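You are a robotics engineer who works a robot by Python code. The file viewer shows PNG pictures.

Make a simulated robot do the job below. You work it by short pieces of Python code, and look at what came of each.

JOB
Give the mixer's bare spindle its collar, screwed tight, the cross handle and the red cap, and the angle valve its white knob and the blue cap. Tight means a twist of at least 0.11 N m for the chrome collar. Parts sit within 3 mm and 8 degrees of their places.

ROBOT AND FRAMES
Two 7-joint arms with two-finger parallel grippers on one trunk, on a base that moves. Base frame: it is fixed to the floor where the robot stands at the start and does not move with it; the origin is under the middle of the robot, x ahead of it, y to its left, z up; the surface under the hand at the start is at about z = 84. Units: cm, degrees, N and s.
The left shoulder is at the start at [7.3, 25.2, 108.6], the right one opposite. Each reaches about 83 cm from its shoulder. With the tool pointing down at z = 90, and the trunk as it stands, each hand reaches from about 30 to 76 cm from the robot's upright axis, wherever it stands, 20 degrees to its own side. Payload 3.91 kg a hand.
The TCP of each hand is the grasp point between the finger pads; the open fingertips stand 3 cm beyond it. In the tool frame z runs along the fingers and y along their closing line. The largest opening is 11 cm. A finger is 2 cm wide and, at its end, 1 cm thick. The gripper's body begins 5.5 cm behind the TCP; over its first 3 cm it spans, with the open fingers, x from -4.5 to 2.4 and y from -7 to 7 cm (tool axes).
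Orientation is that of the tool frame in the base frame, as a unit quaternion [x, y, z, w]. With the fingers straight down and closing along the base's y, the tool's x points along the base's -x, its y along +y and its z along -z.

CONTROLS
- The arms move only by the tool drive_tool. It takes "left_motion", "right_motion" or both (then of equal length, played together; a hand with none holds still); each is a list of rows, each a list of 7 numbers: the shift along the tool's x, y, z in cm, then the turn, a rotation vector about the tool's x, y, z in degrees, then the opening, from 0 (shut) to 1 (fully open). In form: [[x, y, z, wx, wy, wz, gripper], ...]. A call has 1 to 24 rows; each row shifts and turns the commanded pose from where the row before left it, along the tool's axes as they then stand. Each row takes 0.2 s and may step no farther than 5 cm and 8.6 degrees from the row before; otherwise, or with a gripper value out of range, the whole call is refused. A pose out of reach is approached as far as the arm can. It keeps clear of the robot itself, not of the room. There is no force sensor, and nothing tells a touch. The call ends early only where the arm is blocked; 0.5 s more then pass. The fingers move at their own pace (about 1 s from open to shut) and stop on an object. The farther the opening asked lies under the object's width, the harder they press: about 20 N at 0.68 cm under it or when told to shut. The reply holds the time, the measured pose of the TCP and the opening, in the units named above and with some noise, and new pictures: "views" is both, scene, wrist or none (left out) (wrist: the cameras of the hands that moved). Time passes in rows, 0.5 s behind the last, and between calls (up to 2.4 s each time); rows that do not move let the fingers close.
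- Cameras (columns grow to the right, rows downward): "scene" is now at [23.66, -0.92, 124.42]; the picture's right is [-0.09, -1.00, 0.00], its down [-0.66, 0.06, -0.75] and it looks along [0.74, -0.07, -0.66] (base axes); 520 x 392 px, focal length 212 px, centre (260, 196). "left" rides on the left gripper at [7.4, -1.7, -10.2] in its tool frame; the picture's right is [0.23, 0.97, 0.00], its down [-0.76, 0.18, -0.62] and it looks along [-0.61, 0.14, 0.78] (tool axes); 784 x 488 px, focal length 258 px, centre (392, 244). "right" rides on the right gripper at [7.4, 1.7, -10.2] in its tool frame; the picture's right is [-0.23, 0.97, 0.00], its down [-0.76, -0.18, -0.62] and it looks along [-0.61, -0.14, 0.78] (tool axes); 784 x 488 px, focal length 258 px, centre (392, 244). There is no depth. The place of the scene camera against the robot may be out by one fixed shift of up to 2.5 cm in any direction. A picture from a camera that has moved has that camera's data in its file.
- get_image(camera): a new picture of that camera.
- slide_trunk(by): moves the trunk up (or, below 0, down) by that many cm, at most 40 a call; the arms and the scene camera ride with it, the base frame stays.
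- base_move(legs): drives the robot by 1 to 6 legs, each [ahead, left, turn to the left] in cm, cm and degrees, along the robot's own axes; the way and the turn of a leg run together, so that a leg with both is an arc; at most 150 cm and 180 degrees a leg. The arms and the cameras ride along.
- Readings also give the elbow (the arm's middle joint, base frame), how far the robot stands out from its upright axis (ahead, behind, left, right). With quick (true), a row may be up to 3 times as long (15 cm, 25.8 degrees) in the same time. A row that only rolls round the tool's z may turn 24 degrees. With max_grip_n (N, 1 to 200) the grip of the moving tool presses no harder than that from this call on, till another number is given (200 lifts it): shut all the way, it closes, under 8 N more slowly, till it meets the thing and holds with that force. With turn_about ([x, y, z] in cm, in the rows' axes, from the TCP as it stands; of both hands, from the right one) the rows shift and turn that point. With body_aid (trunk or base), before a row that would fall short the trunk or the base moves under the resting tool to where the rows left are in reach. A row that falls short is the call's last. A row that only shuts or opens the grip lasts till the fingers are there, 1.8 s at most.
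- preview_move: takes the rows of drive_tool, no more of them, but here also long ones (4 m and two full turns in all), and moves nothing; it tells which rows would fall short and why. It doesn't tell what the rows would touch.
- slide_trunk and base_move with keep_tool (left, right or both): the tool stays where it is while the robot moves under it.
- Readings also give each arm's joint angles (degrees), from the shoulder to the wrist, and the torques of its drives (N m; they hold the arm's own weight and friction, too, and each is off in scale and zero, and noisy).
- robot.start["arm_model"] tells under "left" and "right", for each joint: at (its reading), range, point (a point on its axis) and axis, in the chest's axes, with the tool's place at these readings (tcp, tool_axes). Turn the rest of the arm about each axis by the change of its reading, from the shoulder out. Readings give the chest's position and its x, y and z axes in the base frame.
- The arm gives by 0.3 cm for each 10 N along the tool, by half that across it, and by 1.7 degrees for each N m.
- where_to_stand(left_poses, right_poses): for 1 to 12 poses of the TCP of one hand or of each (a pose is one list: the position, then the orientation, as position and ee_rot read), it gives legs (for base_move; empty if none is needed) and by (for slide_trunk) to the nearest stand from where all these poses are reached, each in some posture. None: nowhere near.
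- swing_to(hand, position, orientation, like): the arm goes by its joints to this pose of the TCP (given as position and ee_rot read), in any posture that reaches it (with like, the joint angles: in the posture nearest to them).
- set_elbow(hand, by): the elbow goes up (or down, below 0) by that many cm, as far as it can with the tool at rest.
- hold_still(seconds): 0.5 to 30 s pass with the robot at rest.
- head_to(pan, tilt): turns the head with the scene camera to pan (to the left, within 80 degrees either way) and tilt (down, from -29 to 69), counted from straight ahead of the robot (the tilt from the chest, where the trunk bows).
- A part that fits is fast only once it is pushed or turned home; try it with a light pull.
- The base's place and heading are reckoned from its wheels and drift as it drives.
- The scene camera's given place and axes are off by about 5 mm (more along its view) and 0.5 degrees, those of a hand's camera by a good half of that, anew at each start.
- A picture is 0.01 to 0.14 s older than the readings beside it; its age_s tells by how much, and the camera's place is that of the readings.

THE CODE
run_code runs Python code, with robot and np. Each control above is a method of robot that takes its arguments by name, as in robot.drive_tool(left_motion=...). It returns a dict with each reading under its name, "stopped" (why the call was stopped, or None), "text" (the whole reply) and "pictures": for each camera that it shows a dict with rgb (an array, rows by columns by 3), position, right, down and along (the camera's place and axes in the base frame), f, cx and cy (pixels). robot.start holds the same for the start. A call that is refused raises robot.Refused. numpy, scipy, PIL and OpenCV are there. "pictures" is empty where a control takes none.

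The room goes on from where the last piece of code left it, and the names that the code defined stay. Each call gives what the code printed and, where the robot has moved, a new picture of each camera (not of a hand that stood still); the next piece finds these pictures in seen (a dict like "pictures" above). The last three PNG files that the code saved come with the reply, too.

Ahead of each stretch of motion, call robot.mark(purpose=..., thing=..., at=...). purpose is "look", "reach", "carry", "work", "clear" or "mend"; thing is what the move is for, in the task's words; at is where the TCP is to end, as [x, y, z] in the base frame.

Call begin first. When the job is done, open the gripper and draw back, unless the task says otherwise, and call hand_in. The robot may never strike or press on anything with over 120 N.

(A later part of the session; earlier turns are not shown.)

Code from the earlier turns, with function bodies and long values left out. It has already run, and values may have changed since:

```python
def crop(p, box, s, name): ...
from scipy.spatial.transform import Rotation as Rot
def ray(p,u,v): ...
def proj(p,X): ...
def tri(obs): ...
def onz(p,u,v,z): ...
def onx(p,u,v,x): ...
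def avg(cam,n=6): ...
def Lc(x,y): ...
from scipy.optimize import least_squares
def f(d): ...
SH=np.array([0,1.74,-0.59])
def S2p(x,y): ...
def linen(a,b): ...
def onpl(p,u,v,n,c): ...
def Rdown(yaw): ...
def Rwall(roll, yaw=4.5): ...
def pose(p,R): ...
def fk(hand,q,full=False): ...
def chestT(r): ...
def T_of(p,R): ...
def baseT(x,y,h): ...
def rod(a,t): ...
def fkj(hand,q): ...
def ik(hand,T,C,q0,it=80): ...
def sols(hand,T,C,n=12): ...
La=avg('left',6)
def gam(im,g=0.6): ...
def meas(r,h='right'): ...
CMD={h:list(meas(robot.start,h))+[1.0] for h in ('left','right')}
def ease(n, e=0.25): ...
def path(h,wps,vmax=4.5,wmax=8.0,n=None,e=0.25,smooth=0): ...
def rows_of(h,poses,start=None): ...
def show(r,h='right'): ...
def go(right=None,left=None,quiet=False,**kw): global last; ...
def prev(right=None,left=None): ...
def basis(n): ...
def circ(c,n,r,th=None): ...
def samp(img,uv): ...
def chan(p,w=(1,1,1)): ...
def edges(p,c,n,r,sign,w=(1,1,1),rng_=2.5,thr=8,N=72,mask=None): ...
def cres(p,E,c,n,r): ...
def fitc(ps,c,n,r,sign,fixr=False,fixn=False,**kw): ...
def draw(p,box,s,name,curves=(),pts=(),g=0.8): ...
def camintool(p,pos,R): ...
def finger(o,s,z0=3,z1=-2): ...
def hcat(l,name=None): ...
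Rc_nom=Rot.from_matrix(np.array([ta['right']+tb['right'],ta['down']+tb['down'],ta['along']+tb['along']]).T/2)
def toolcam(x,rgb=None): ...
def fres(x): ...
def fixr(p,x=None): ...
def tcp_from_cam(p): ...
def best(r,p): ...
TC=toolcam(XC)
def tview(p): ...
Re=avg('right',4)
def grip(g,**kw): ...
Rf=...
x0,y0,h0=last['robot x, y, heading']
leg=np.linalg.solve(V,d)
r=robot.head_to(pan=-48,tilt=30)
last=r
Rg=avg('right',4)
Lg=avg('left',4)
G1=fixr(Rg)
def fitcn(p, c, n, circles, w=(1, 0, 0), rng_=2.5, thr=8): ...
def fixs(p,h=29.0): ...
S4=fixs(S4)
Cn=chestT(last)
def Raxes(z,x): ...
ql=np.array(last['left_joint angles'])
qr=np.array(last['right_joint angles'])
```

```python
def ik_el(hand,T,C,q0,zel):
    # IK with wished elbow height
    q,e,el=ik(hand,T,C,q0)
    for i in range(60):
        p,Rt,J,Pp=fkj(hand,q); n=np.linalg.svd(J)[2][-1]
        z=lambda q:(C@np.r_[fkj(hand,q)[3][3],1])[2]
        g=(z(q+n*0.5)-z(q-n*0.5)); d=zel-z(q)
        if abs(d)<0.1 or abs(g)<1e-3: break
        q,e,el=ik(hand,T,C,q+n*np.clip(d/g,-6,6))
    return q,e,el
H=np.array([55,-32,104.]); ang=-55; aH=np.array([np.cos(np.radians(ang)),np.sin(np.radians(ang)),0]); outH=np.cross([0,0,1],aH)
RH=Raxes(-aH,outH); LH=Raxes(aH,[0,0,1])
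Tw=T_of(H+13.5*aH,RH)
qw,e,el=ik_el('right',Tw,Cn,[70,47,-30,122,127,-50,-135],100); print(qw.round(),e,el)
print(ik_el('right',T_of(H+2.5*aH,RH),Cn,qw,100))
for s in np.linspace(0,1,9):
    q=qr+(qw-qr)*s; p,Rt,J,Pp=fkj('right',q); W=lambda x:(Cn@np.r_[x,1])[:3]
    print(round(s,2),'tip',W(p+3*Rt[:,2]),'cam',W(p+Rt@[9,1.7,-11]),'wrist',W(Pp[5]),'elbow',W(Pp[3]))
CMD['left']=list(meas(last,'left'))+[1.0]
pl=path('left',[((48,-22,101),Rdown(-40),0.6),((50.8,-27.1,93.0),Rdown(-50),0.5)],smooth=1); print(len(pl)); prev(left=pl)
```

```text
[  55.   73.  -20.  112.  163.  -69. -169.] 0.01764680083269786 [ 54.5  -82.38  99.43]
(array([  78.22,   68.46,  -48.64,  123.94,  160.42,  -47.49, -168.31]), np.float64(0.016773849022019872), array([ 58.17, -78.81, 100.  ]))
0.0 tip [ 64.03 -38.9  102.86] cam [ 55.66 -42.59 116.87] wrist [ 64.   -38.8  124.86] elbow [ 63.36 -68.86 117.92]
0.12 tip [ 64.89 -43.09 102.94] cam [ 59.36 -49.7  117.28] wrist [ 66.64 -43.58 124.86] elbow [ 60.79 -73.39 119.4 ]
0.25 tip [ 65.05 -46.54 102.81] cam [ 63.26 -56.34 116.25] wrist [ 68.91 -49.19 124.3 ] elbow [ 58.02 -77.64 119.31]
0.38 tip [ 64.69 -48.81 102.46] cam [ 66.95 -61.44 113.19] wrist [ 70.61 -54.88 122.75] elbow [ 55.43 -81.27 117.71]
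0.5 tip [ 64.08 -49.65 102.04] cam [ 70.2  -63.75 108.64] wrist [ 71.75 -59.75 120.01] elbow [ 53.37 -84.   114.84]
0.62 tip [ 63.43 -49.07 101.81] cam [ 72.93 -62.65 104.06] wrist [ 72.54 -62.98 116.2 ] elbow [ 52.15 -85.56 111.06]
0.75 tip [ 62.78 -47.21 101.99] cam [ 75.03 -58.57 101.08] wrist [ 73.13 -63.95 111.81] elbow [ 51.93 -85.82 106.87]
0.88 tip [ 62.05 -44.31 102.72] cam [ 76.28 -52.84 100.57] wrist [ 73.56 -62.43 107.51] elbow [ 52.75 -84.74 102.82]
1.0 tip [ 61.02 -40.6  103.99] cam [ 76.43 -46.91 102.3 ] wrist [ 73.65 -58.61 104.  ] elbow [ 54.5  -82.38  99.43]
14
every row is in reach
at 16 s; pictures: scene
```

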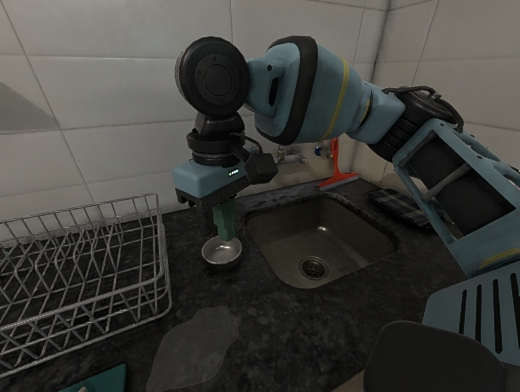

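```python
for Hz,tilt,zel in [(107,8,99),(106,14,99),(108,15,100)]:
    H=np.array([55,-32,Hz]); t_=np.radians(tilt); aH=np.array([np.cos(np.radians(ang))*np.cos(t_),np.sin(np.radians(ang))*np.cos(t_),np.sin(t_)]); outH=np.cross([0,0,1],aH); outH/=np.linalg.norm(outH)
    RH=Raxes(-aH,outH); LH=Raxes(aH,[0,0,1])
    qw,e,el=ik_el('right',T_of(H+13.5*aH,RH),Cn,[70,47,-30,122,127,-50,-135],zel); print(Hz,tilt,qw.round(),round(e,2),el)
    q,e,el=ik_el('right',T_of(H+2.5*aH,RH),Cn,qw,zel); print('   ',q.round(),round(e,2),el)
    # follow left arm from pick to handover
    q=np.array([122,3,-94,104,90,-85,17.]); sv=CMD['left']; CMD['left']=[np.array([50.8,-27.1,87.4]),Rdown(-55),0]
    pl2=path('left',[((50.8,-27.1,93),Rdown(-55),0),(H-2.5*aH,LH,0)]); CMD['left']=sv
    for i,(p,R,g) in enumerate(pl2):
        q,e,el=ik('left',T_of(p,R),Cn,q)
        if i%4==3 or i==len(pl2)-1: print('    L',q.round(),round(e,2),el)
```

```text
107 8 [  63.   69.  -14.  113.  152.  -73. -151.] 0.01 [ 56.16 -80.64  99.  ]
    [  78.   64.  -36.  125.  144.  -53. -145.] 0.01 [ 59.14 -77.12  99.  ]
    L [126.   4. -88. 103.  98. -90.  18.] 0.0 [ 38.36   1.26 111.51]
    L [121.   5. -83.  92. 115. -91.  26.] 0.0 [ 38.01   2.25 108.87]
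    L [115.   9. -78.  87. 129. -86.  41.] 0.0 [ 36.74   4.13 105.42]
    L [108.  16. -75.  91. 140. -72.  58.] 0.0 [ 34.02   6.87 101.55]
    L [101.  23. -73. 103. 146. -47.  75.] 0.0 [30.22  9.63 98.31]
    L [101.  29. -77. 118. 149. -14.  94.] 0.01 [27.59 11.79 98.38]
    L [107.  30. -85. 126. 155.  10. 102.] 0.0 [ 27.96  12.49 101.43]
    L [108.  30. -85. 127. 156.  12. 103.] 0.0 [ 28.08  12.48 101.75]
106 14 [  68.   67.  -14.  113.  146.  -76. -144.] 0.02 [ 57.08 -79.66  99.  ]
    [  80.   63.  -35.  125.  138.  -57. -139.] 0.01 [ 59.61 -76.46  99.  ]
    L [126.   4. -88. 103.  98. -90.  17.] 0.0 [ 38.36   1.27 111.47]
    L [121.   5. -83.  91. 115. -91.  25.] 0.0 [ 38.04   2.2  108.52]
    L [114.   9. -78.  86. 130. -87.  37.] 0.0 [ 36.81   3.88 104.67]
    L [105.  15. -74.  89. 142. -73.  53.] 0.0 [ 34.06   6.37 100.27]
    L [ 97.  22. -72. 101. 150. -50.  68.] 0.0 [30.04  8.79 96.18]
    L [ 92.  27. -72. 116. 154. -17.  82.] 0.01 [26.84 10.25 94.04]
    L [ 93.  28. -75. 124. 158.   5.  88.] 0.0 [26.67 10.52 94.3 ]
    L [ 93.  28. -76. 125. 159.   7.  89.] 0.0 [26.75 10.5  94.35]
108 15 [  74.   67.  -16.  112.  146.  -77. -140.] 0.0 [ 57.95 -79.07  99.99]
    [  84.   62.  -35.  124.  138.  -59. -135.] 0.0 [ 60.3  -75.93 100.  ]
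    L [128.   3. -89. 105.  94. -90.  16.] 0.02 [ 38.44   0.89 112.43]
    L [136.   0. -93. 116.  78. -90.  12.] 0.0 [ 38.35  -1.05 117.01]
    L [ 145.   -2. -100.  128.   57.  -90.    8.] 0.0 [ 37.53  -2.76 121.14]
    L [ 152.   -3. -111.  137.   29.  -89.    4.] 0.0 [ 36.28  -3.88 124.38]
    L [ 158.   -3. -127.  139.   -5.  -87.    0.] 0.0 [ 34.83  -4.35 126.88]
    L [ 163.   -3. -141.  133.  -40.  -83.   -1.] 0.0 [ 33.42  -4.7  128.86]
    L [ 165.   -3. -146.  126.  -58.  -80.   -0.] 0.02 [ 32.8   -4.68 129.57]
    L [ 165.   -2. -146.  125.  -60.  -79.   -0.] 0.02 [ 32.73  -4.38 129.51]
at 16 s; pictures: none, as the robot has not moved
```

```python
H=np.array([55,-32,107.]); t_=np.radians(10); aH=np.array([np.cos(np.radians(ang))*np.cos(t_),np.sin(np.radians(ang))*np.cos(t_),np.sin(t_)]); outH=np.cross([0,0,1],aH); outH/=np.linalg.norm(outH)
RH=Raxes(-aH,outH); LH=Raxes(aH,[0,0,-1])
pw=H+13.5*aH
qw,e,el=ik_el('right',T_of(pw,RH),Cn,[70,47,-30,122,127,-50,-135],99.5); print(qw.round(),e,el)
robot.mark(purpose='mend',thing='chrome collar (right hand makes room and waits to take it)',at=[float(x) for x in pw])
r=robot.swing_to(hand='right',position=[float(x) for x in pw],orientation=[float(x) for x in RH.as_quat()],like=[float(x) for x in qw]); last=r
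CMD['right']=[pw,RH,0.0]; show(r)
if not r['stopped']:
    pl=path('left',[((48,-22,101),Rdown(-42),0.6),((50.8,-27.1,92.5),Rdown(-55),0.5)],smooth=1)
    pr=[(pw,RH,0.45)]*len(pl)
    txt=robot.preview_move(left_motion=rows_of('left',pl))['text']; print(txt)
    if 'short' not in txt:
        robot.mark(purpose='mend',thing='fallen chrome collar',at=[50.8,-27.1,87.4])
        r=go(pr,pl); Lh=avg('left',6); Rh=avg('right',4)
        draw(Lh,(280,110,500,270),6.5,'a.png')
```

```text
[  66.   69.  -15.  113.  151.  -74. -149.] 0.01107832757635841 [ 56.5  -80.48  99.5 ]
t 21.1 stop None right [ 62.63 -42.92 109.36] err [ 0.   -0.03  0.02] rot err [-0.11 -0.12  0.03] open 0.0
  q [10.9, 113.1, 12.5, 113.1, 12.8, 67.2, -13.4] tau [7.89, 11.6, 7.83, -1.74, 0.99, 0.18, -0.06] elbow [54.37, -81.26, 120.21] chest [19.49, -37.13, 109.46]
every row is in reach
t 24.7 stop None right [ 62.69 -42.91 109.44] err [ 0.06 -0.02  0.1 ] rot err [-0.11 -0.12  0.03] open 4.96
  q [11.7, 113.7, 12.0, 113.0, 13.4, 67.5, -13.6] tau [8.12, 10.73, 7.68, -1.55, 0.9, 0.15, -0.02] elbow [54.06, -81.02, 120.52] chest [19.65, -37.11, 109.2]
t 24.7 stop None left [ 50.75 -27.01  92.65] err [-0.05  0.09  0.15] rot err [-0.05  0.15 -0.23] open 5.54
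  q [126.3, 3.8, -89.1, 104.6, 95.4, -90.0, 17.2] tau [17.19, -0.12, 7.09, -0.65, -0.12, 0.01, -0.03] elbow [38.32, 1.48, 111.42] chest [19.65, -37.11, 109.2]
at 25 s; pictures: scene, right, left, a.png
```

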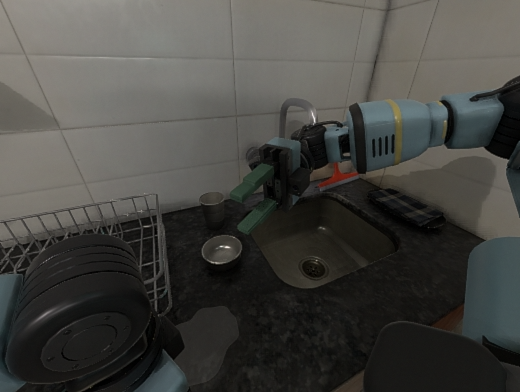

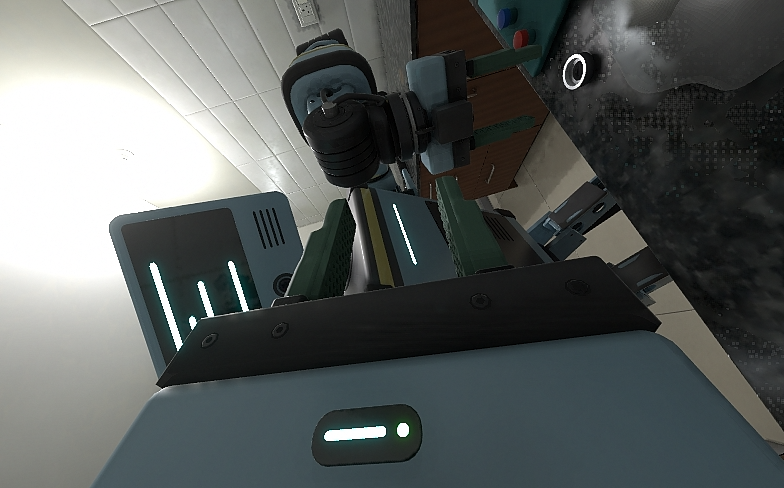

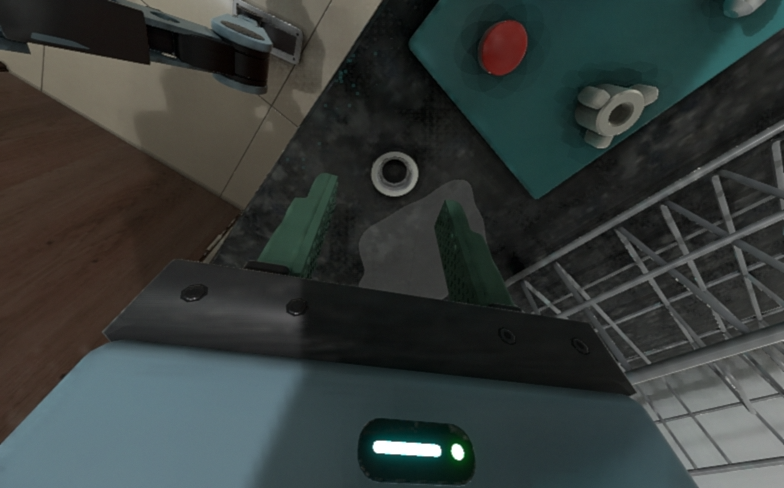

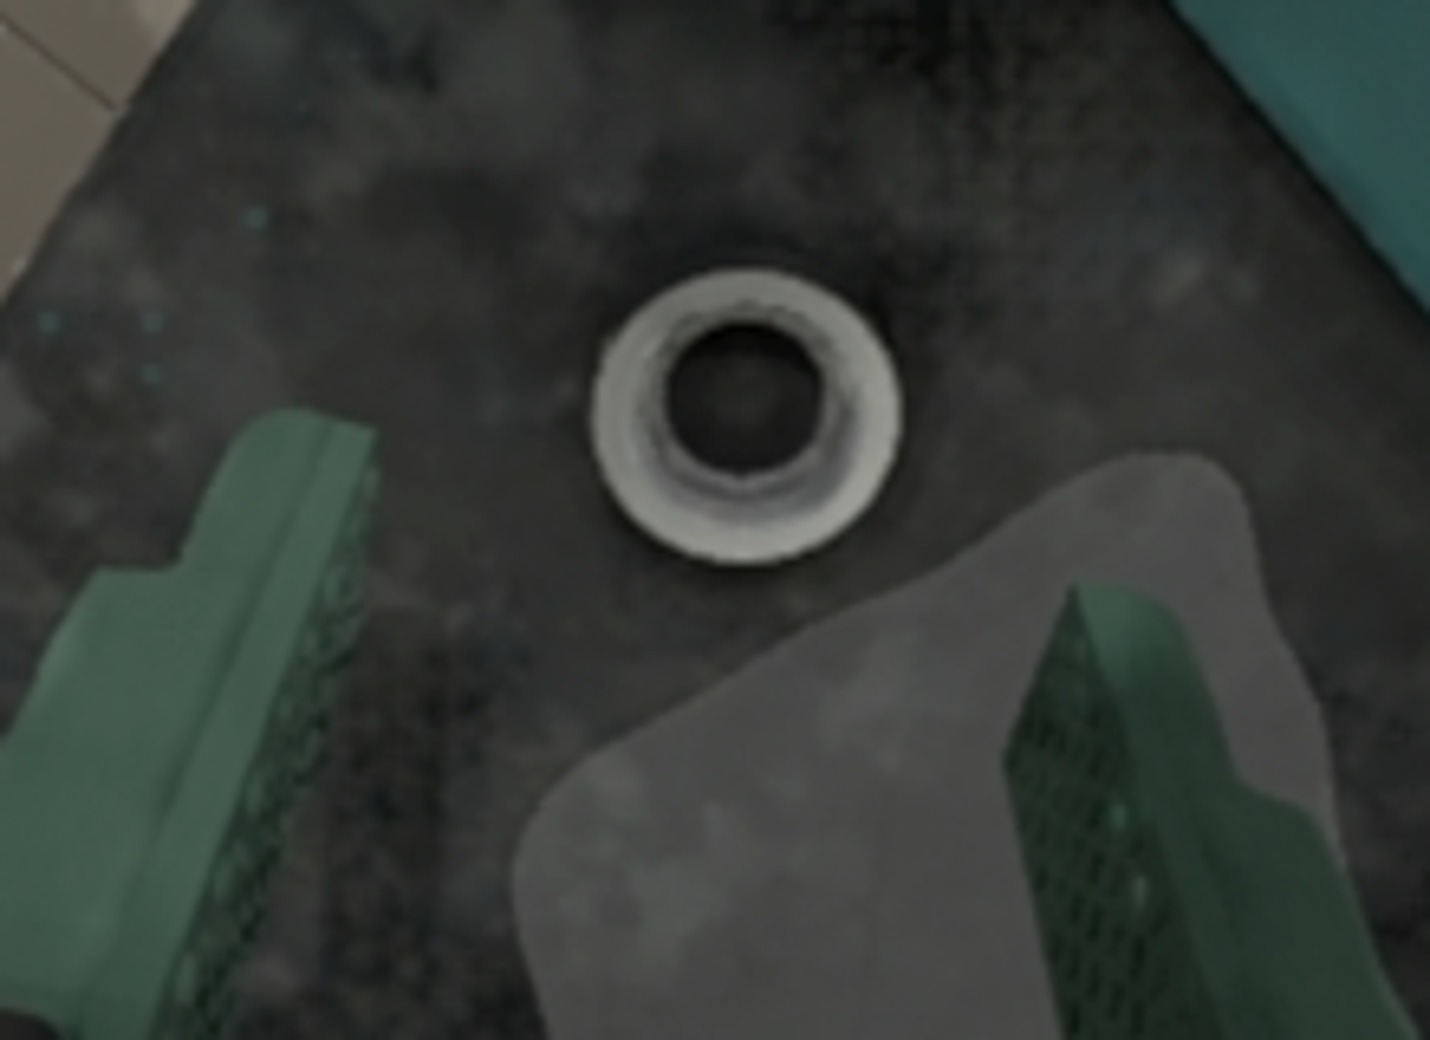

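```python
tl=[camintool(La,*meas(robot.start,'left')),camintool(Lh,*meas(last,'left')),camintool(Lg,np.array([30.93,7.38,110.45]),Rot.from_quat([-0.25,0.968,0,0]))]
np.set_printoptions(precision=4)
for t in tl: print(t['position'],t['right'],t['down'],t['along'])
np.set_printoptions(precision=2)
Mx=np.diag([1,-1,1.]); Mn=Rc_nom.as_matrix(); RcL_nom=Rot.from_matrix(np.array([-Mx@Mn[:,0],Mx@Mn[:,1],Mx@Mn[:,2]]).T); pcL_nom=np.mean([t['position'] for t in tl],0); print(pcL_nom,RcL_nom.as_matrix().T)
def toolcamL(x,rgb=None):
    M=(RcL_nom*Rot.from_rotvec(x[3:6],degrees=True)).as_matrix()
    return dict(position=pcL_nom+x[:3],right=M[:,0],down=M[:,1],along=M[:,2],f=258.2,cx=392.,cy=244.,rgb=rgb)
ims=[]
for p,o,b1,b2 in [(La,11.03,(230,150,310,240),(455,195,535,285)),(Lh,5.54,(280,160,360,250),(415,185,495,275))]:
    t=toolcamL(np.zeros(7),p['rgb']); ims.append([draw(t,b,8,None,finger(o+.3,1)+finger(o+.3,-1),g=0.6) for b in (b1,b2)])
hcat(ims[0],'a.png'); hcat(ims[1],'b.png')
draw(Rh,(460,10,620,160),7,'c.png')
```

```text
[  7.3835  -1.7361 -10.4365] [ 0.2282  0.9736 -0.0011] [-0.7627  0.178  -0.6218] [-0.6052  0.1427  0.7832]
[  7.4146  -1.8014 -10.1616] [ 0.2282  0.9737 -0.0007] [-0.7611  0.1779 -0.6239] [-0.6073  0.1429  0.7815]
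[  7.5541  -1.5682 -10.23  ] [ 0.228   0.9737 -0.0013] [-0.7623  0.1777 -0.6224] [-0.6059  0.1429  0.7827]
[  7.45  -1.7  -10.28] [[ 0.23  0.97  0.  ]
 [-0.76  0.18 -0.62]
 [-0.61  0.14  0.78]]
at 25 s; pictures: a.png, b.png, c.png
```

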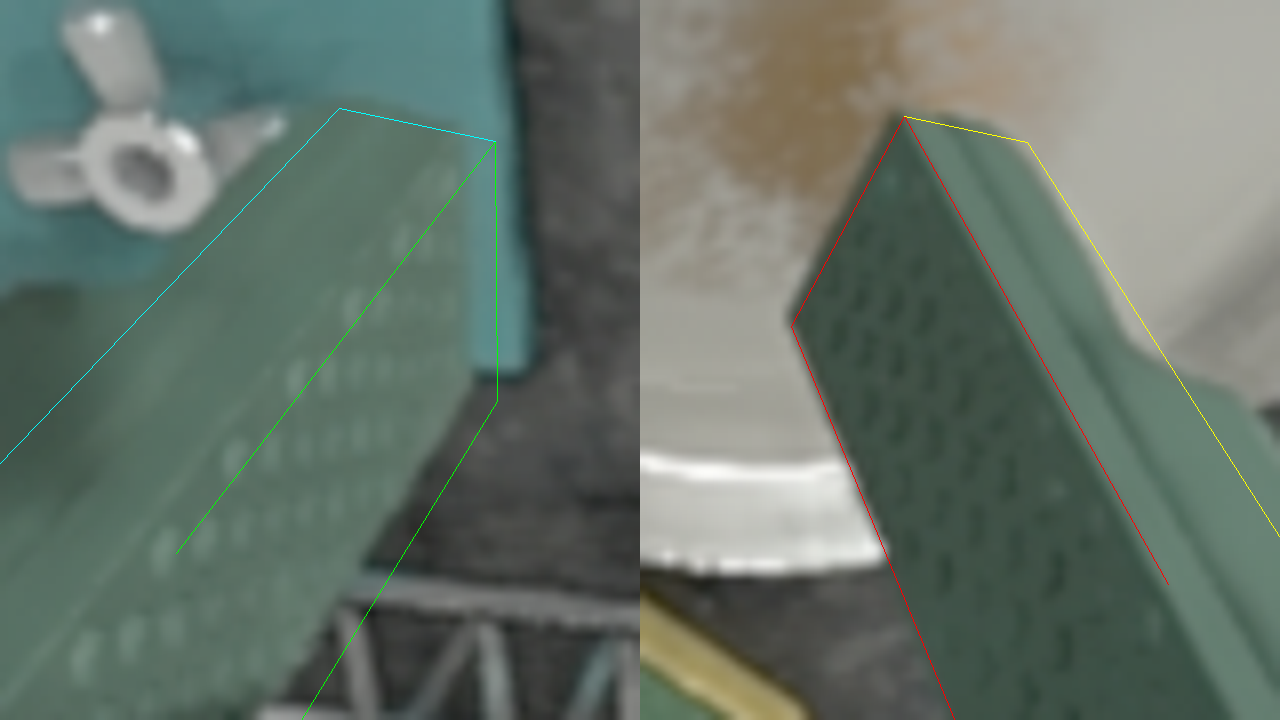

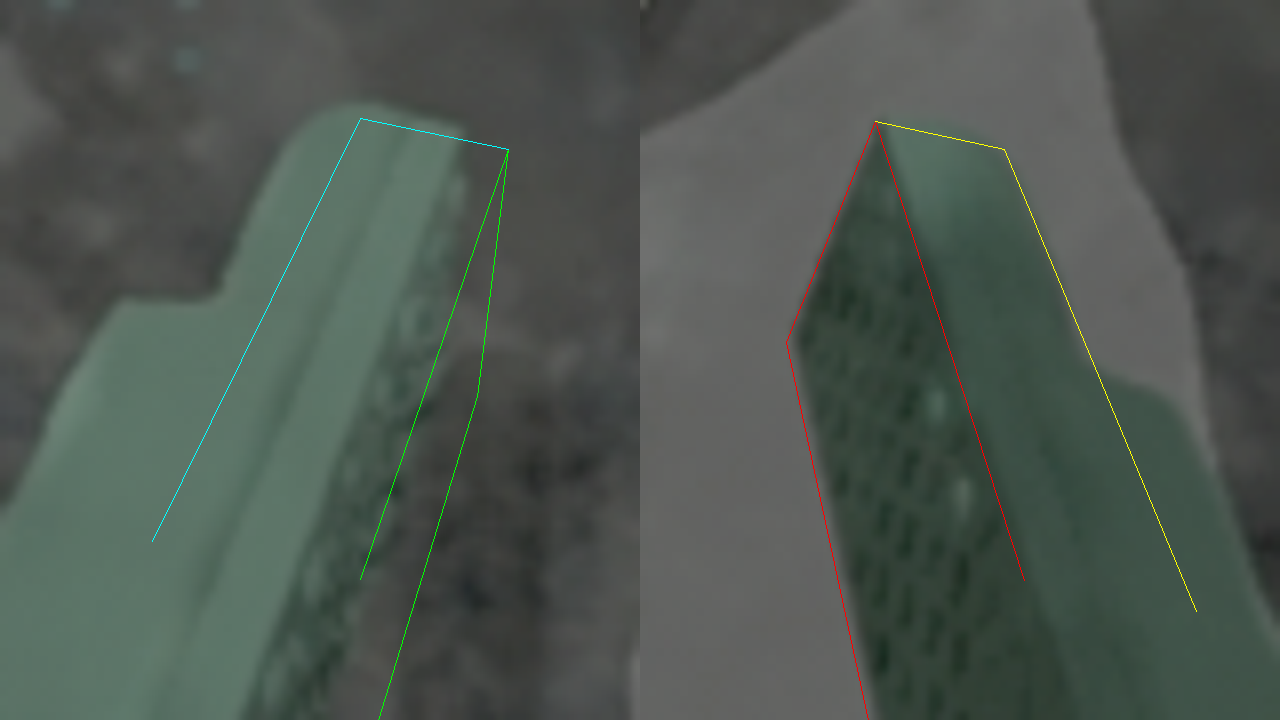

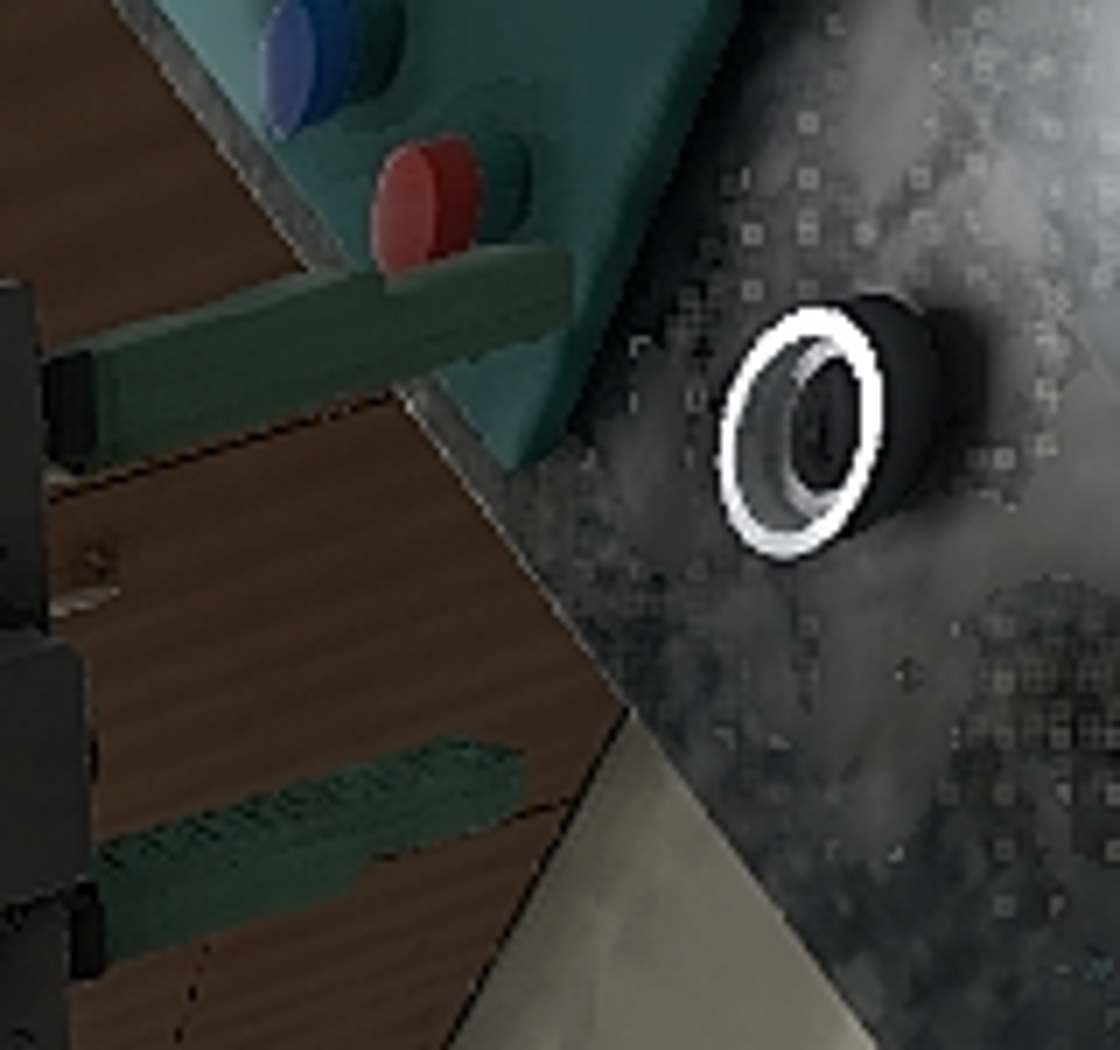

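```python
FL=[(11.03,1,-1,287.9,166.25),(11.03,-1,-1,289,198.1),(11.03,1,1,487.1,208.75),(11.03,-1,1,473,234.75),(5.5,1,-1,338.25,176.25),(5.5,-1,-1,335,207.5),(5.5,1,1,445,199.75),(5.5,-1,1,434.1,227.5)]
def fresL(x):
    c=toolcamL(x); return np.concatenate([(proj(c,[sx*1.0,sy*(o/2+x[6]),3])-[u,v])/0.6 for o,sx,sy,u,v in FL])
s=least_squares(lambda x:np.r_[fresL(x),x[:3]/0.2,x[3:6]/0.25,x[6]/0.3],np.zeros(7)); print(s.x,fresL(s.x)*0.6); XL=s.x.copy()
TL=toolcamL(XL)
def tviewL(p): return dict(TL,rgb=p['rgb'])
def wview(t,pos,R,rgb): return dict(t,rgb=rgb,position=pos+R.apply(t['position']),right=R.apply(t['right']),down=R.apply(t['down']),along=R.apply(t['along']))
def tcpL(p):
    Rc=Rot.from_matrix(np.array([p['right'],p['down'],p['along']]).T); Rt=Rc*RcL_nom.inv(); return np.array(p['position'])-Rt.apply(pcL_nom),Rt
def bestL(r,p):
    a,A=meas(r,'left'); b,B=tcpL(p); return (a+b)/2,Rot.concatenate([A,B]).mean()
pL,RL=bestL(last,Lh); VL=wview(TL,pL,RL,Lh['rgb']); pR,RR=best(last,Rh); VR=wview(TC,pR,RR,Rh['rgb'])
c,e=tri([(VL,395,174),(VR,460+800/7,10+432/7)]); print(c,e)
print('both',fitc([VL,VR],c,[0,0,1],1.64,-1)[:3])
cl=fitc([VL],c,[0,0,1],1.64,-1,fixr=True)[0]; print('left, by size',cl, fitc([VR],c,[0,0,1],1.64,-1,fixr=True)[0], 'tcp',pL)
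print('mat corner',tri([(VL,409,43),(VR,460+512/7,10+470/7)]),'red',tri([(VL,504,46),(VR,460+405/7,10+210/7)]))
```

```text
[ 0.14  0.08 -0.36  0.01  0.06 -0.06  0.39] [-0.13 -0.17 -0.68 -0.06  0.35  0.26  0.66 -0.02  0.48  0.79  0.32 -0.16 -0.41  0.05 -0.49 -0.7 ]
[ 51.2  -26.68  84.99] [array([ 2.6, -0. ]), array([-0.,  2.])]
both (array([ 51.29, -26.66,  85.08]), np.float64(1.6520660894872734), np.float64(0.58))
left, by size [ 50.75 -26.6   86.11] [ 51.93 -27.14  85.73] tcp [ 50.73 -27.05  92.6 ]
mat corner (array([ 45.95, -21.03,  84.79]), [array([ 3.7, -0.1]), array([0.1, 1.7])]) red (array([ 49.14, -17.57,  86.69]), [array([ 3.4, -0.2]), array([0.5, 1.3])])
at 25 s; pictures: none, as the robot has not moved
```

```python
def fresL(x):
    c=toolcamL(x); return np.concatenate([(proj(c,[sx*1.0,sy*(o/2+(x[6] if o>10 else x[7])),3])-[u,v])/0.6 for o,sx,sy,u,v in FL])
s=least_squares(lambda x:np.r_[fresL(x),x[:3]/0.2,x[3:6]/0.25,(x[6]-0.15)/0.04],np.zeros(8)); print(s.x,fresL(s.x)*0.6); XL=s.x.copy(); TL=toolcamL(XL)
VL=wview(TL,pL,RL,Lh['rgb'])
print(tri([(VL,395,174),(VR,460+800/7,10+432/7)]))
print('mat corner',tri([(VL,409,43),(VR,460+512/7,10+470/7)]),'red',tri([(VL,504,46),(VR,460+405/7,10+210/7)]))
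print(fitc([VL],c,[0,0,1],1.64,-1,fixr=True)[0])
cl,rl,m,_=fitc([VL],onz(VL,395,174,85.45),[0,0,1],1.64,-1,fixn=True); print(cl,rl,m)
r=go(left=path('left',[((cl[0],cl[1],88.6),Rdown(-55),0.42)],vmax=2.0))
Li=avg('left',6); Ri=avg('right',4)
t=tviewL(Li); c_,r_,m,_=fitc([t],[0,0,3.15],[0,0,1],rl,-1,fixr=True,rng_=5); print('in tool',c_,r_,m)
pL,RL=bestL(last,Li); VL2=wview(TL,pL,RL,Li['rgb']); print(pL, 'two left views',fitc([VL,VL2],cl,[0,0,1],1.64,-1,rng_=4)[:3])
hcat([draw(t,(320,150,470,260),5,None,[circ(c_,[0,0,1],r_)]+finger(4.9,1)+finger(4.9,-1)),draw(Ri,(520,20,610,130),8,None)],'a.png')
```

```text
[-0.07  0.13  0.05 -0.06  0.04 -0.07  0.18  0.32] [ 0.45 -0.49 -0.11  0.53  0.04 -0.22 -0.05  0.27 -0.02  0.24 -0.23  0.2   0.18 -0.25 -0.27 -0.22]
(array([ 51.23, -26.71,  85.02]), [array([ 2.7, -0. ]), array([-0.,  2.])])
mat corner (array([ 46.1 , -21.19,  84.94]), [array([ 4. , -0.1]), array([0.2, 1.8])]) red (array([ 49.23, -17.79,  86.79]), [array([ 5.1, -0.3]), array([0.7, 1.9])])
[ 50.92 -26.75  85.72]
[ 51.01 -26.82  85.45] 1.6655830257247228 0.13
t 25.6 stop None left [ 50.86 -26.65  88.66] err [-0.15  0.17  0.06] rot err [-0.05  0.15 -0.23] open 4.63
  q [122.7, 4.2, -93.1, 104.8, 91.0, -86.9, 17.0] tau [17.02, -0.54, 7.27, 0.18, -0.19, 0.18, -0.02] elbow [38.19, 1.41, 109.45] chest [19.41, -37.2, 109.58]
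in tool [-0.22  0.03  3.29] 1.6655830257346507 0.1
[ 50.87 -26.71  88.66] two left views (array([ 51.04, -26.87,  85.33]), np.float64(1.6719111943352842), np.float64(0.19))
at 26 s; pictures: scene, left, a.png
```

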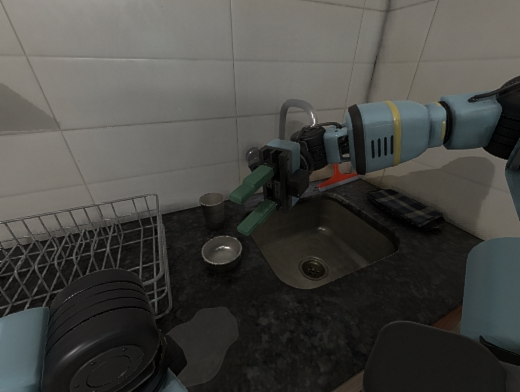

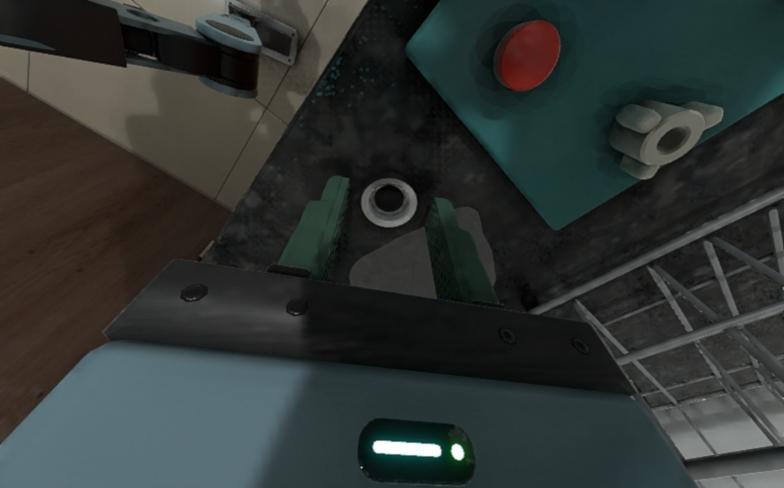

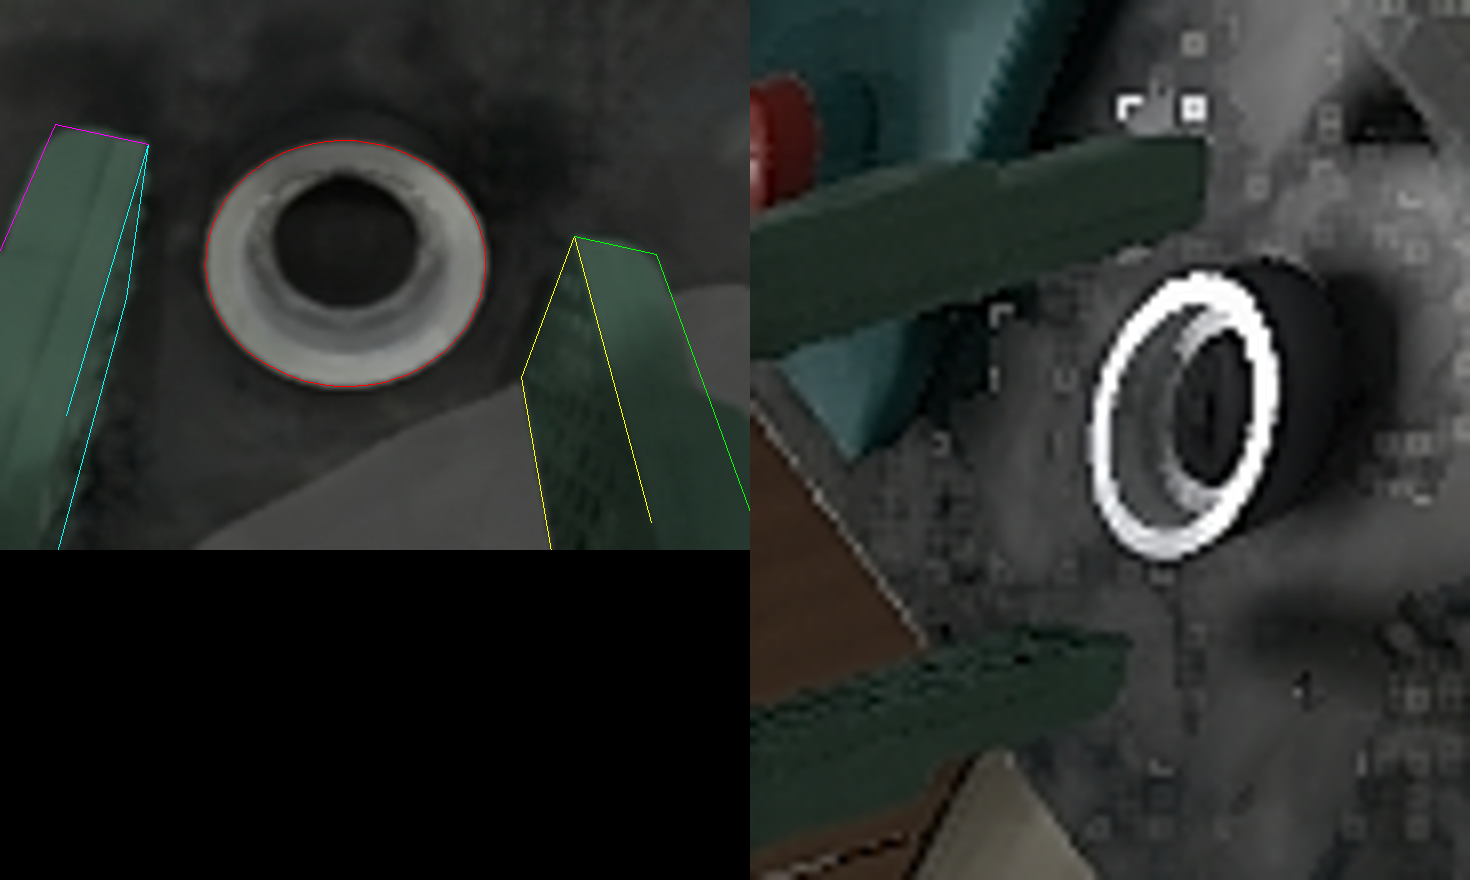

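```python
VR2=dict(VR,rgb=Ri['rgb'])
W=lambda x:pL+RL.apply(x)
obs={(-1,2.45,3):(520+(1203-750)/8,20+230/8),(-1,3.45,3):(520+(1207-750)/8,20+140/8),(-1,-2.45,3):(520+(1132-750)/8,20+640/8),(1,-2.45,3):(520+(1050-750)/8,20+625/8)}
d=[]
for k,v in obs.items(): d.append(np.array(v)-proj(VR2,W(np.array(k,float)))); print(k,d[-1])
d=np.mean(d,0); VR3=dict(VR2,cx=392+d[0],cy=244+d[1])
cc,rr,m,_=fitc([VL2,VR3],W(c_),[0,0,1],1.66,-1,rng_=4); print(cc,rr,m,'in tool',RL.inv().apply(cc-pL))
draw(VR3,(520,20,610,130),9,'a.png',[circ(cc,[0,0,1],rr),circ(cc-[0,0,.93],[0,0,1],rr)]+[W(f) for f in finger(4.9,1)+finger(4.9,-1)])
```

```text
(-1, 2.45, 3) [-1.53 -2.74]
(-1, 3.45, 3) [-3.13 -1.91]
(-1, -2.45, 3) [-1.37 -3.5 ]
(1, -2.45, 3) [ 0.25 -2.92]
[ 51.17 -26.98  85.03] 1.7020588525337292 0.2 in tool [-0.4   0.09  3.63]
at 26 s; pictures: a.png
```

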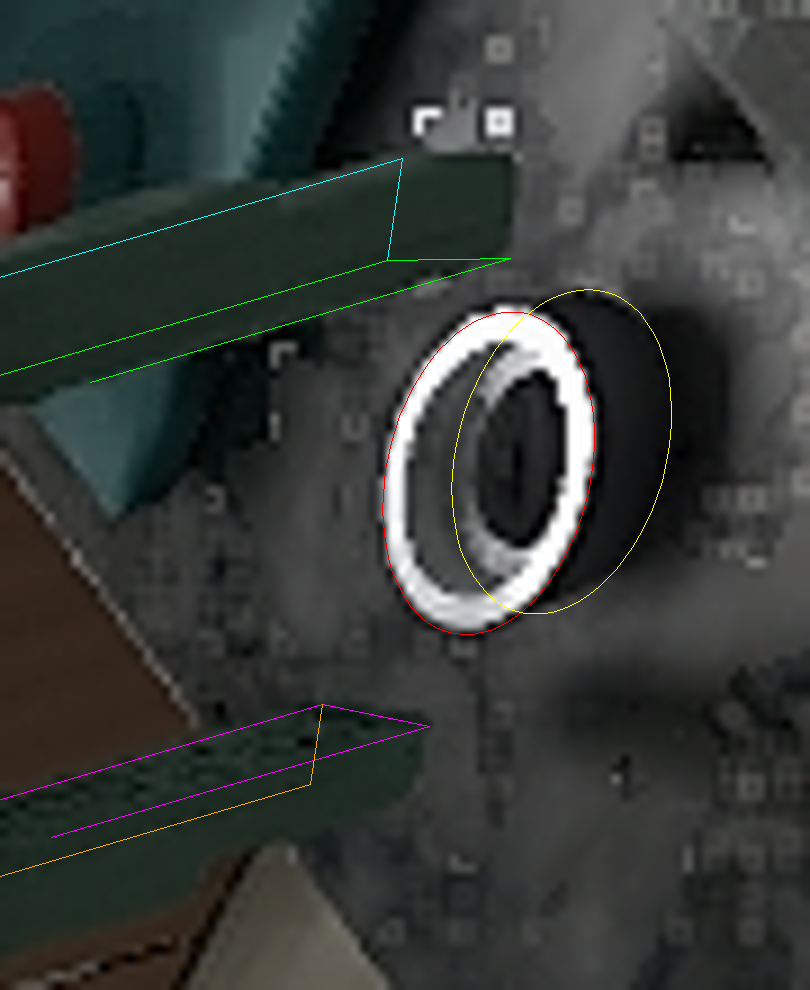

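```python
p,R,g=CMD['left']
r=go(left=path('left',[(p+R.apply([-0.3,0.06,1.55]),R,0.42)],vmax=1.0))
Lj=avg('left',4); Rj=avg('right',3)
def colL(p,c0=(0,0,1.9),r=1.68): 
    c_,n_,m,_=fitcn(tviewL(p),c0,[0,0,1],[(0,r,-1,None)],w=(1,0,0),rng_=4); return c_,np.degrees(n_[:2]),round(m,2)
print('before',colL(Lj))
p,R,g=CMD['left']
r=go(left=[(p,R,0.0)],max_grip_n=8)
Lk=avg('left',4); print('gripped',colL(Lk))
r=go(left=path('left',[(p+[0,0,1.0],R,0.0)],vmax=0.6))
Ll=avg('left',4); print('lifted',colL(Ll))
r=robot.hold_still(seconds=3); last=r; show(r,'left')
Lm=avg('left',4); print('3 s later',colL(Lm)); Rm=avg('right',3)
hcat([draw(tviewL(q),(340,165,440,255),3.6,None) for q in (Lj,Lk,Ll,Lm)],'a.png')
hcat([draw(q,(520,20,610,130),8,None) for q in (Rj,Rm)],'b.png')
```

```text
t 26.3 stop None left [ 51.09 -26.99  87.1 ] err [-0.14  0.04  0.05] rot err [-0.05  0.15 -0.23] open 4.63
  q [121.2, 3.4, -94.4, 104.0, 89.3, -85.8, 16.9] tau [16.81, -0.76, 7.42, -0.26, -0.24, 0.1, -0.1] elbow [38.6, 0.97, 108.22] chest [19.42, -37.2, 109.58]
before (array([0.08, 0.12, 1.83]), array([ 0.59, -0.62]), np.float64(0.12))
t 27.3 stop None left [ 51.09 -27.    87.09] err [-0.14  0.03  0.04] rot err [-0.05  0.15 -0.23] open 3.25
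  q [121.2, 3.4, -94.4, 104.0, 89.2, -85.8, 16.9] tau [17.71, -0.27, 7.53, 0.09, -0.08, 0.06, -0.1] elbow [38.6, 0.97, 108.22] chest [19.42, -37.2, 109.58]
gripped (array([ 0.07, -0.02,  1.82]), array([-0.37, -0.53]), np.float64(0.14))
t 28.0 stop None left [ 51.13 -26.95  87.95] err [-0.1   0.08 -0.1 ] rot err [-0.05  0.15 -0.23] open 3.25
  q [121.9, 3.3, -93.4, 103.8, 90.1, -86.6, 16.8] tau [17.07, 0.25, 7.22, 0.14, 0.0, 0.02, -0.03] elbow [38.79, 1.24, 108.84] chest [19.42, -37.2, 109.58]
lifted (array([ 0.05, -0.02,  1.85]), array([-0.63, -0.47]), np.float64(0.14))
t 31.0 stop None left [ 51.13 -26.94  87.94] err [-0.1   0.09 -0.11] rot err [-0.05  0.15 -0.23] open 3.25
  q [121.9, 3.3, -93.5, 103.8, 90.1, -86.6, 16.8] tau [17.17, -0.27, 7.88, -0.34, -0.02, 0.12, -0.06] elbow [38.79, 1.24, 108.84] chest [19.42, -37.2, 109.58]
3 s later (array([ 0.05, -0.02,  1.85]), array([-0.5 , -0.62]), np.float64(0.12))
at 31 s; pictures: scene, left, a.png, b.png
```

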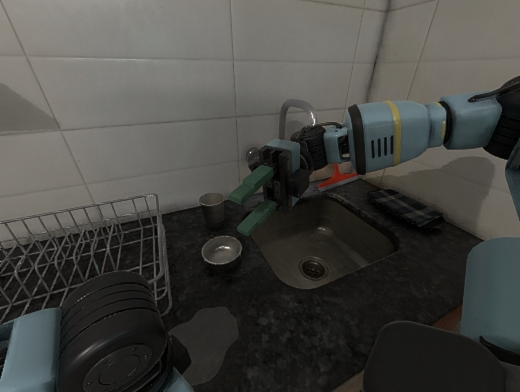

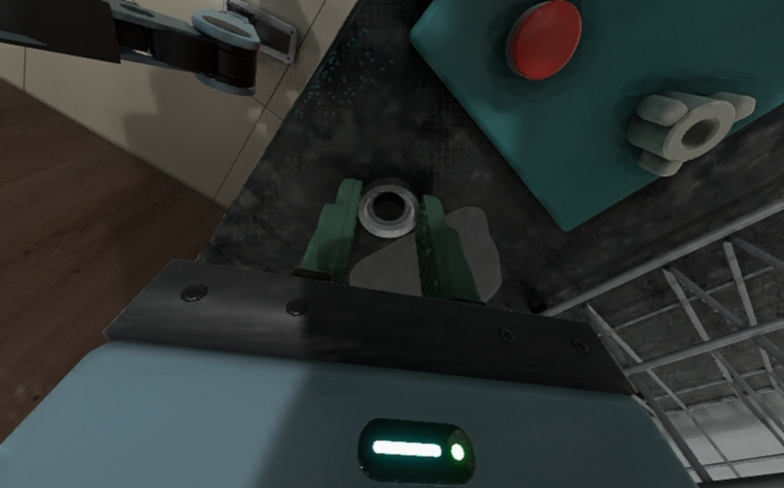

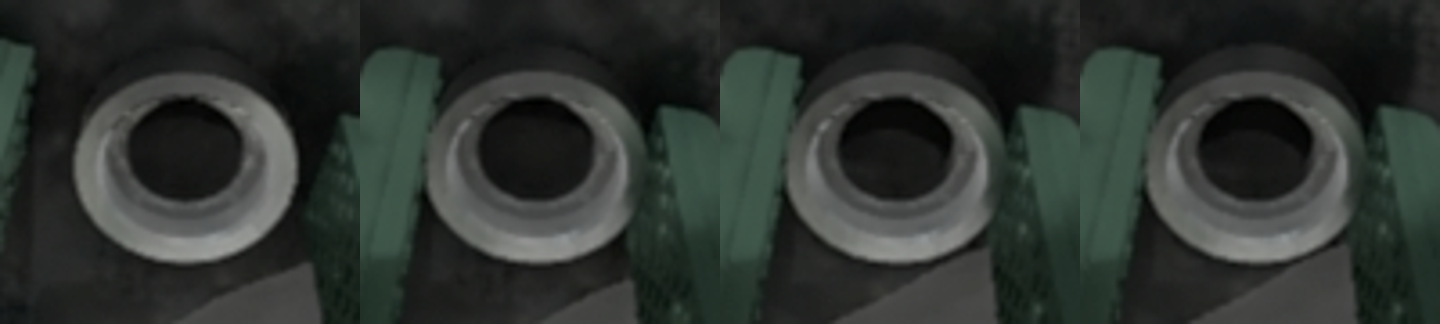

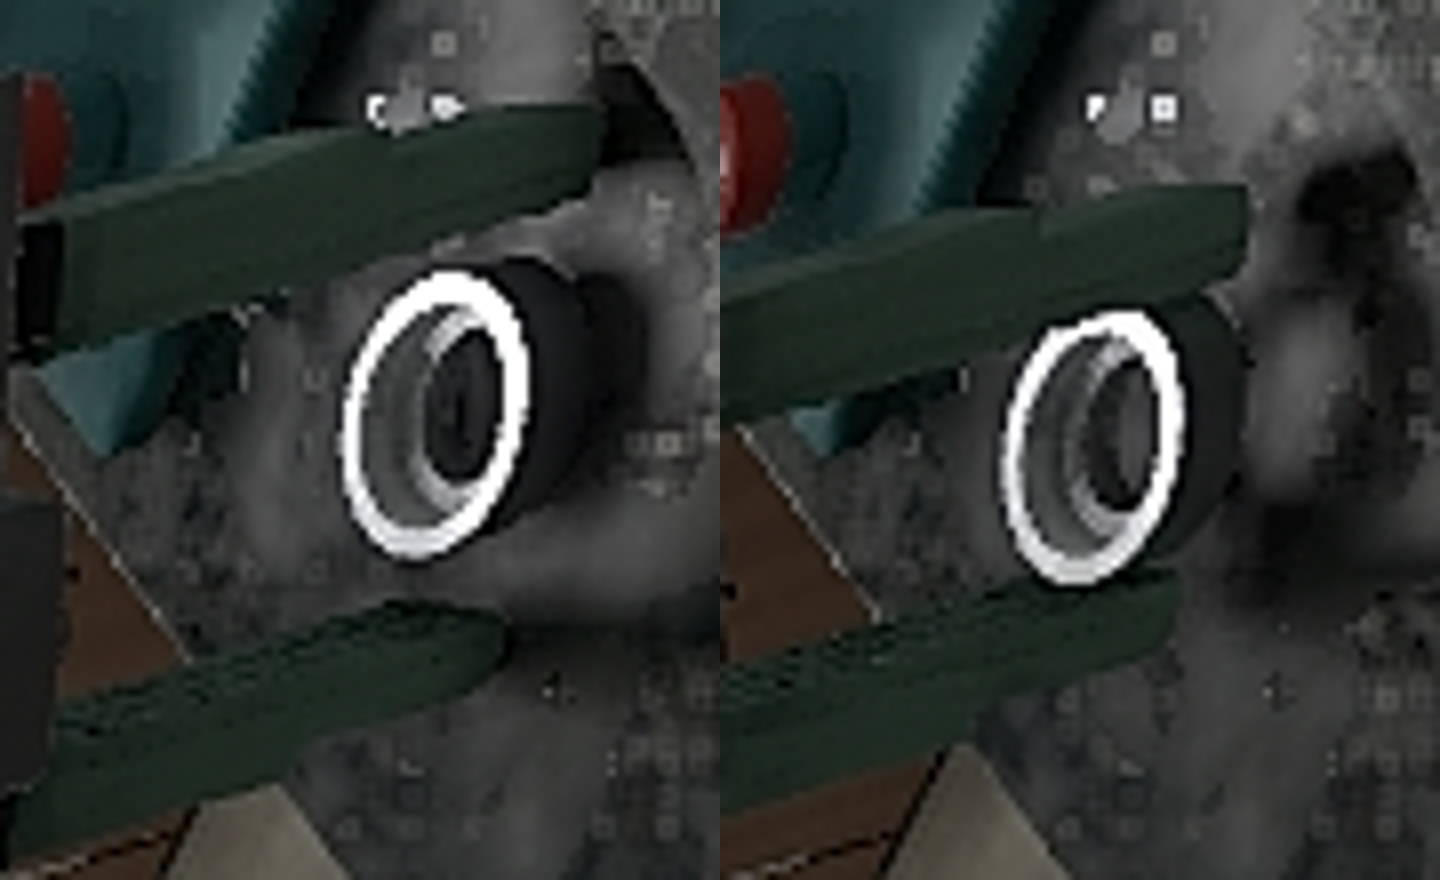

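```python
p,R,g=CMD['left']
pl=path('left',[(p+[-0.5,0.5,5],R,0),(H-2.5*aH,LH,0)],smooth=1)
txt=robot.preview_move(left_motion=rows_of('left',pl))['text']; print(len(pl),txt)
if 'short' not in txt:
    robot.mark(purpose='mend',thing='chrome collar (turn it over by passing it to the right hand)',at=[float(x) for x in H-2.5*aH])
    r=go(left=pl); Ln=avg('left',4); Rn=avg('right',4); print(colL(Ln))
    draw(tview(Rn),(300,60,500,240),6,'b.png',[circ([0,0,z],[0,0,1],1.64) for z in (13,14)])
draw(G1,(0,300,180,420),8,'a.png')
```

```text
17 every row is in reach
t 34.9 stop None left [ 53.73 -29.99 106.67] err [ 0.14 -0.01  0.1 ] rot err [0.09 0.14 0.01] open 3.25
  q [85.3, 24.3, -63.4, 126.0, 50.6, -16.6, 15.6] tau [15.51, -0.69, 6.2, 3.38, -0.07, 1.27, 0.01] elbow [26.57, 8.71, 91.07] chest [19.62, -37.02, 109.49]
(array([ 0.12, -0.02,  1.77]), array([ 0.37, -1.95]), np.float64(0.2))
at 35 s; pictures: scene, left, b.png, a.png
```

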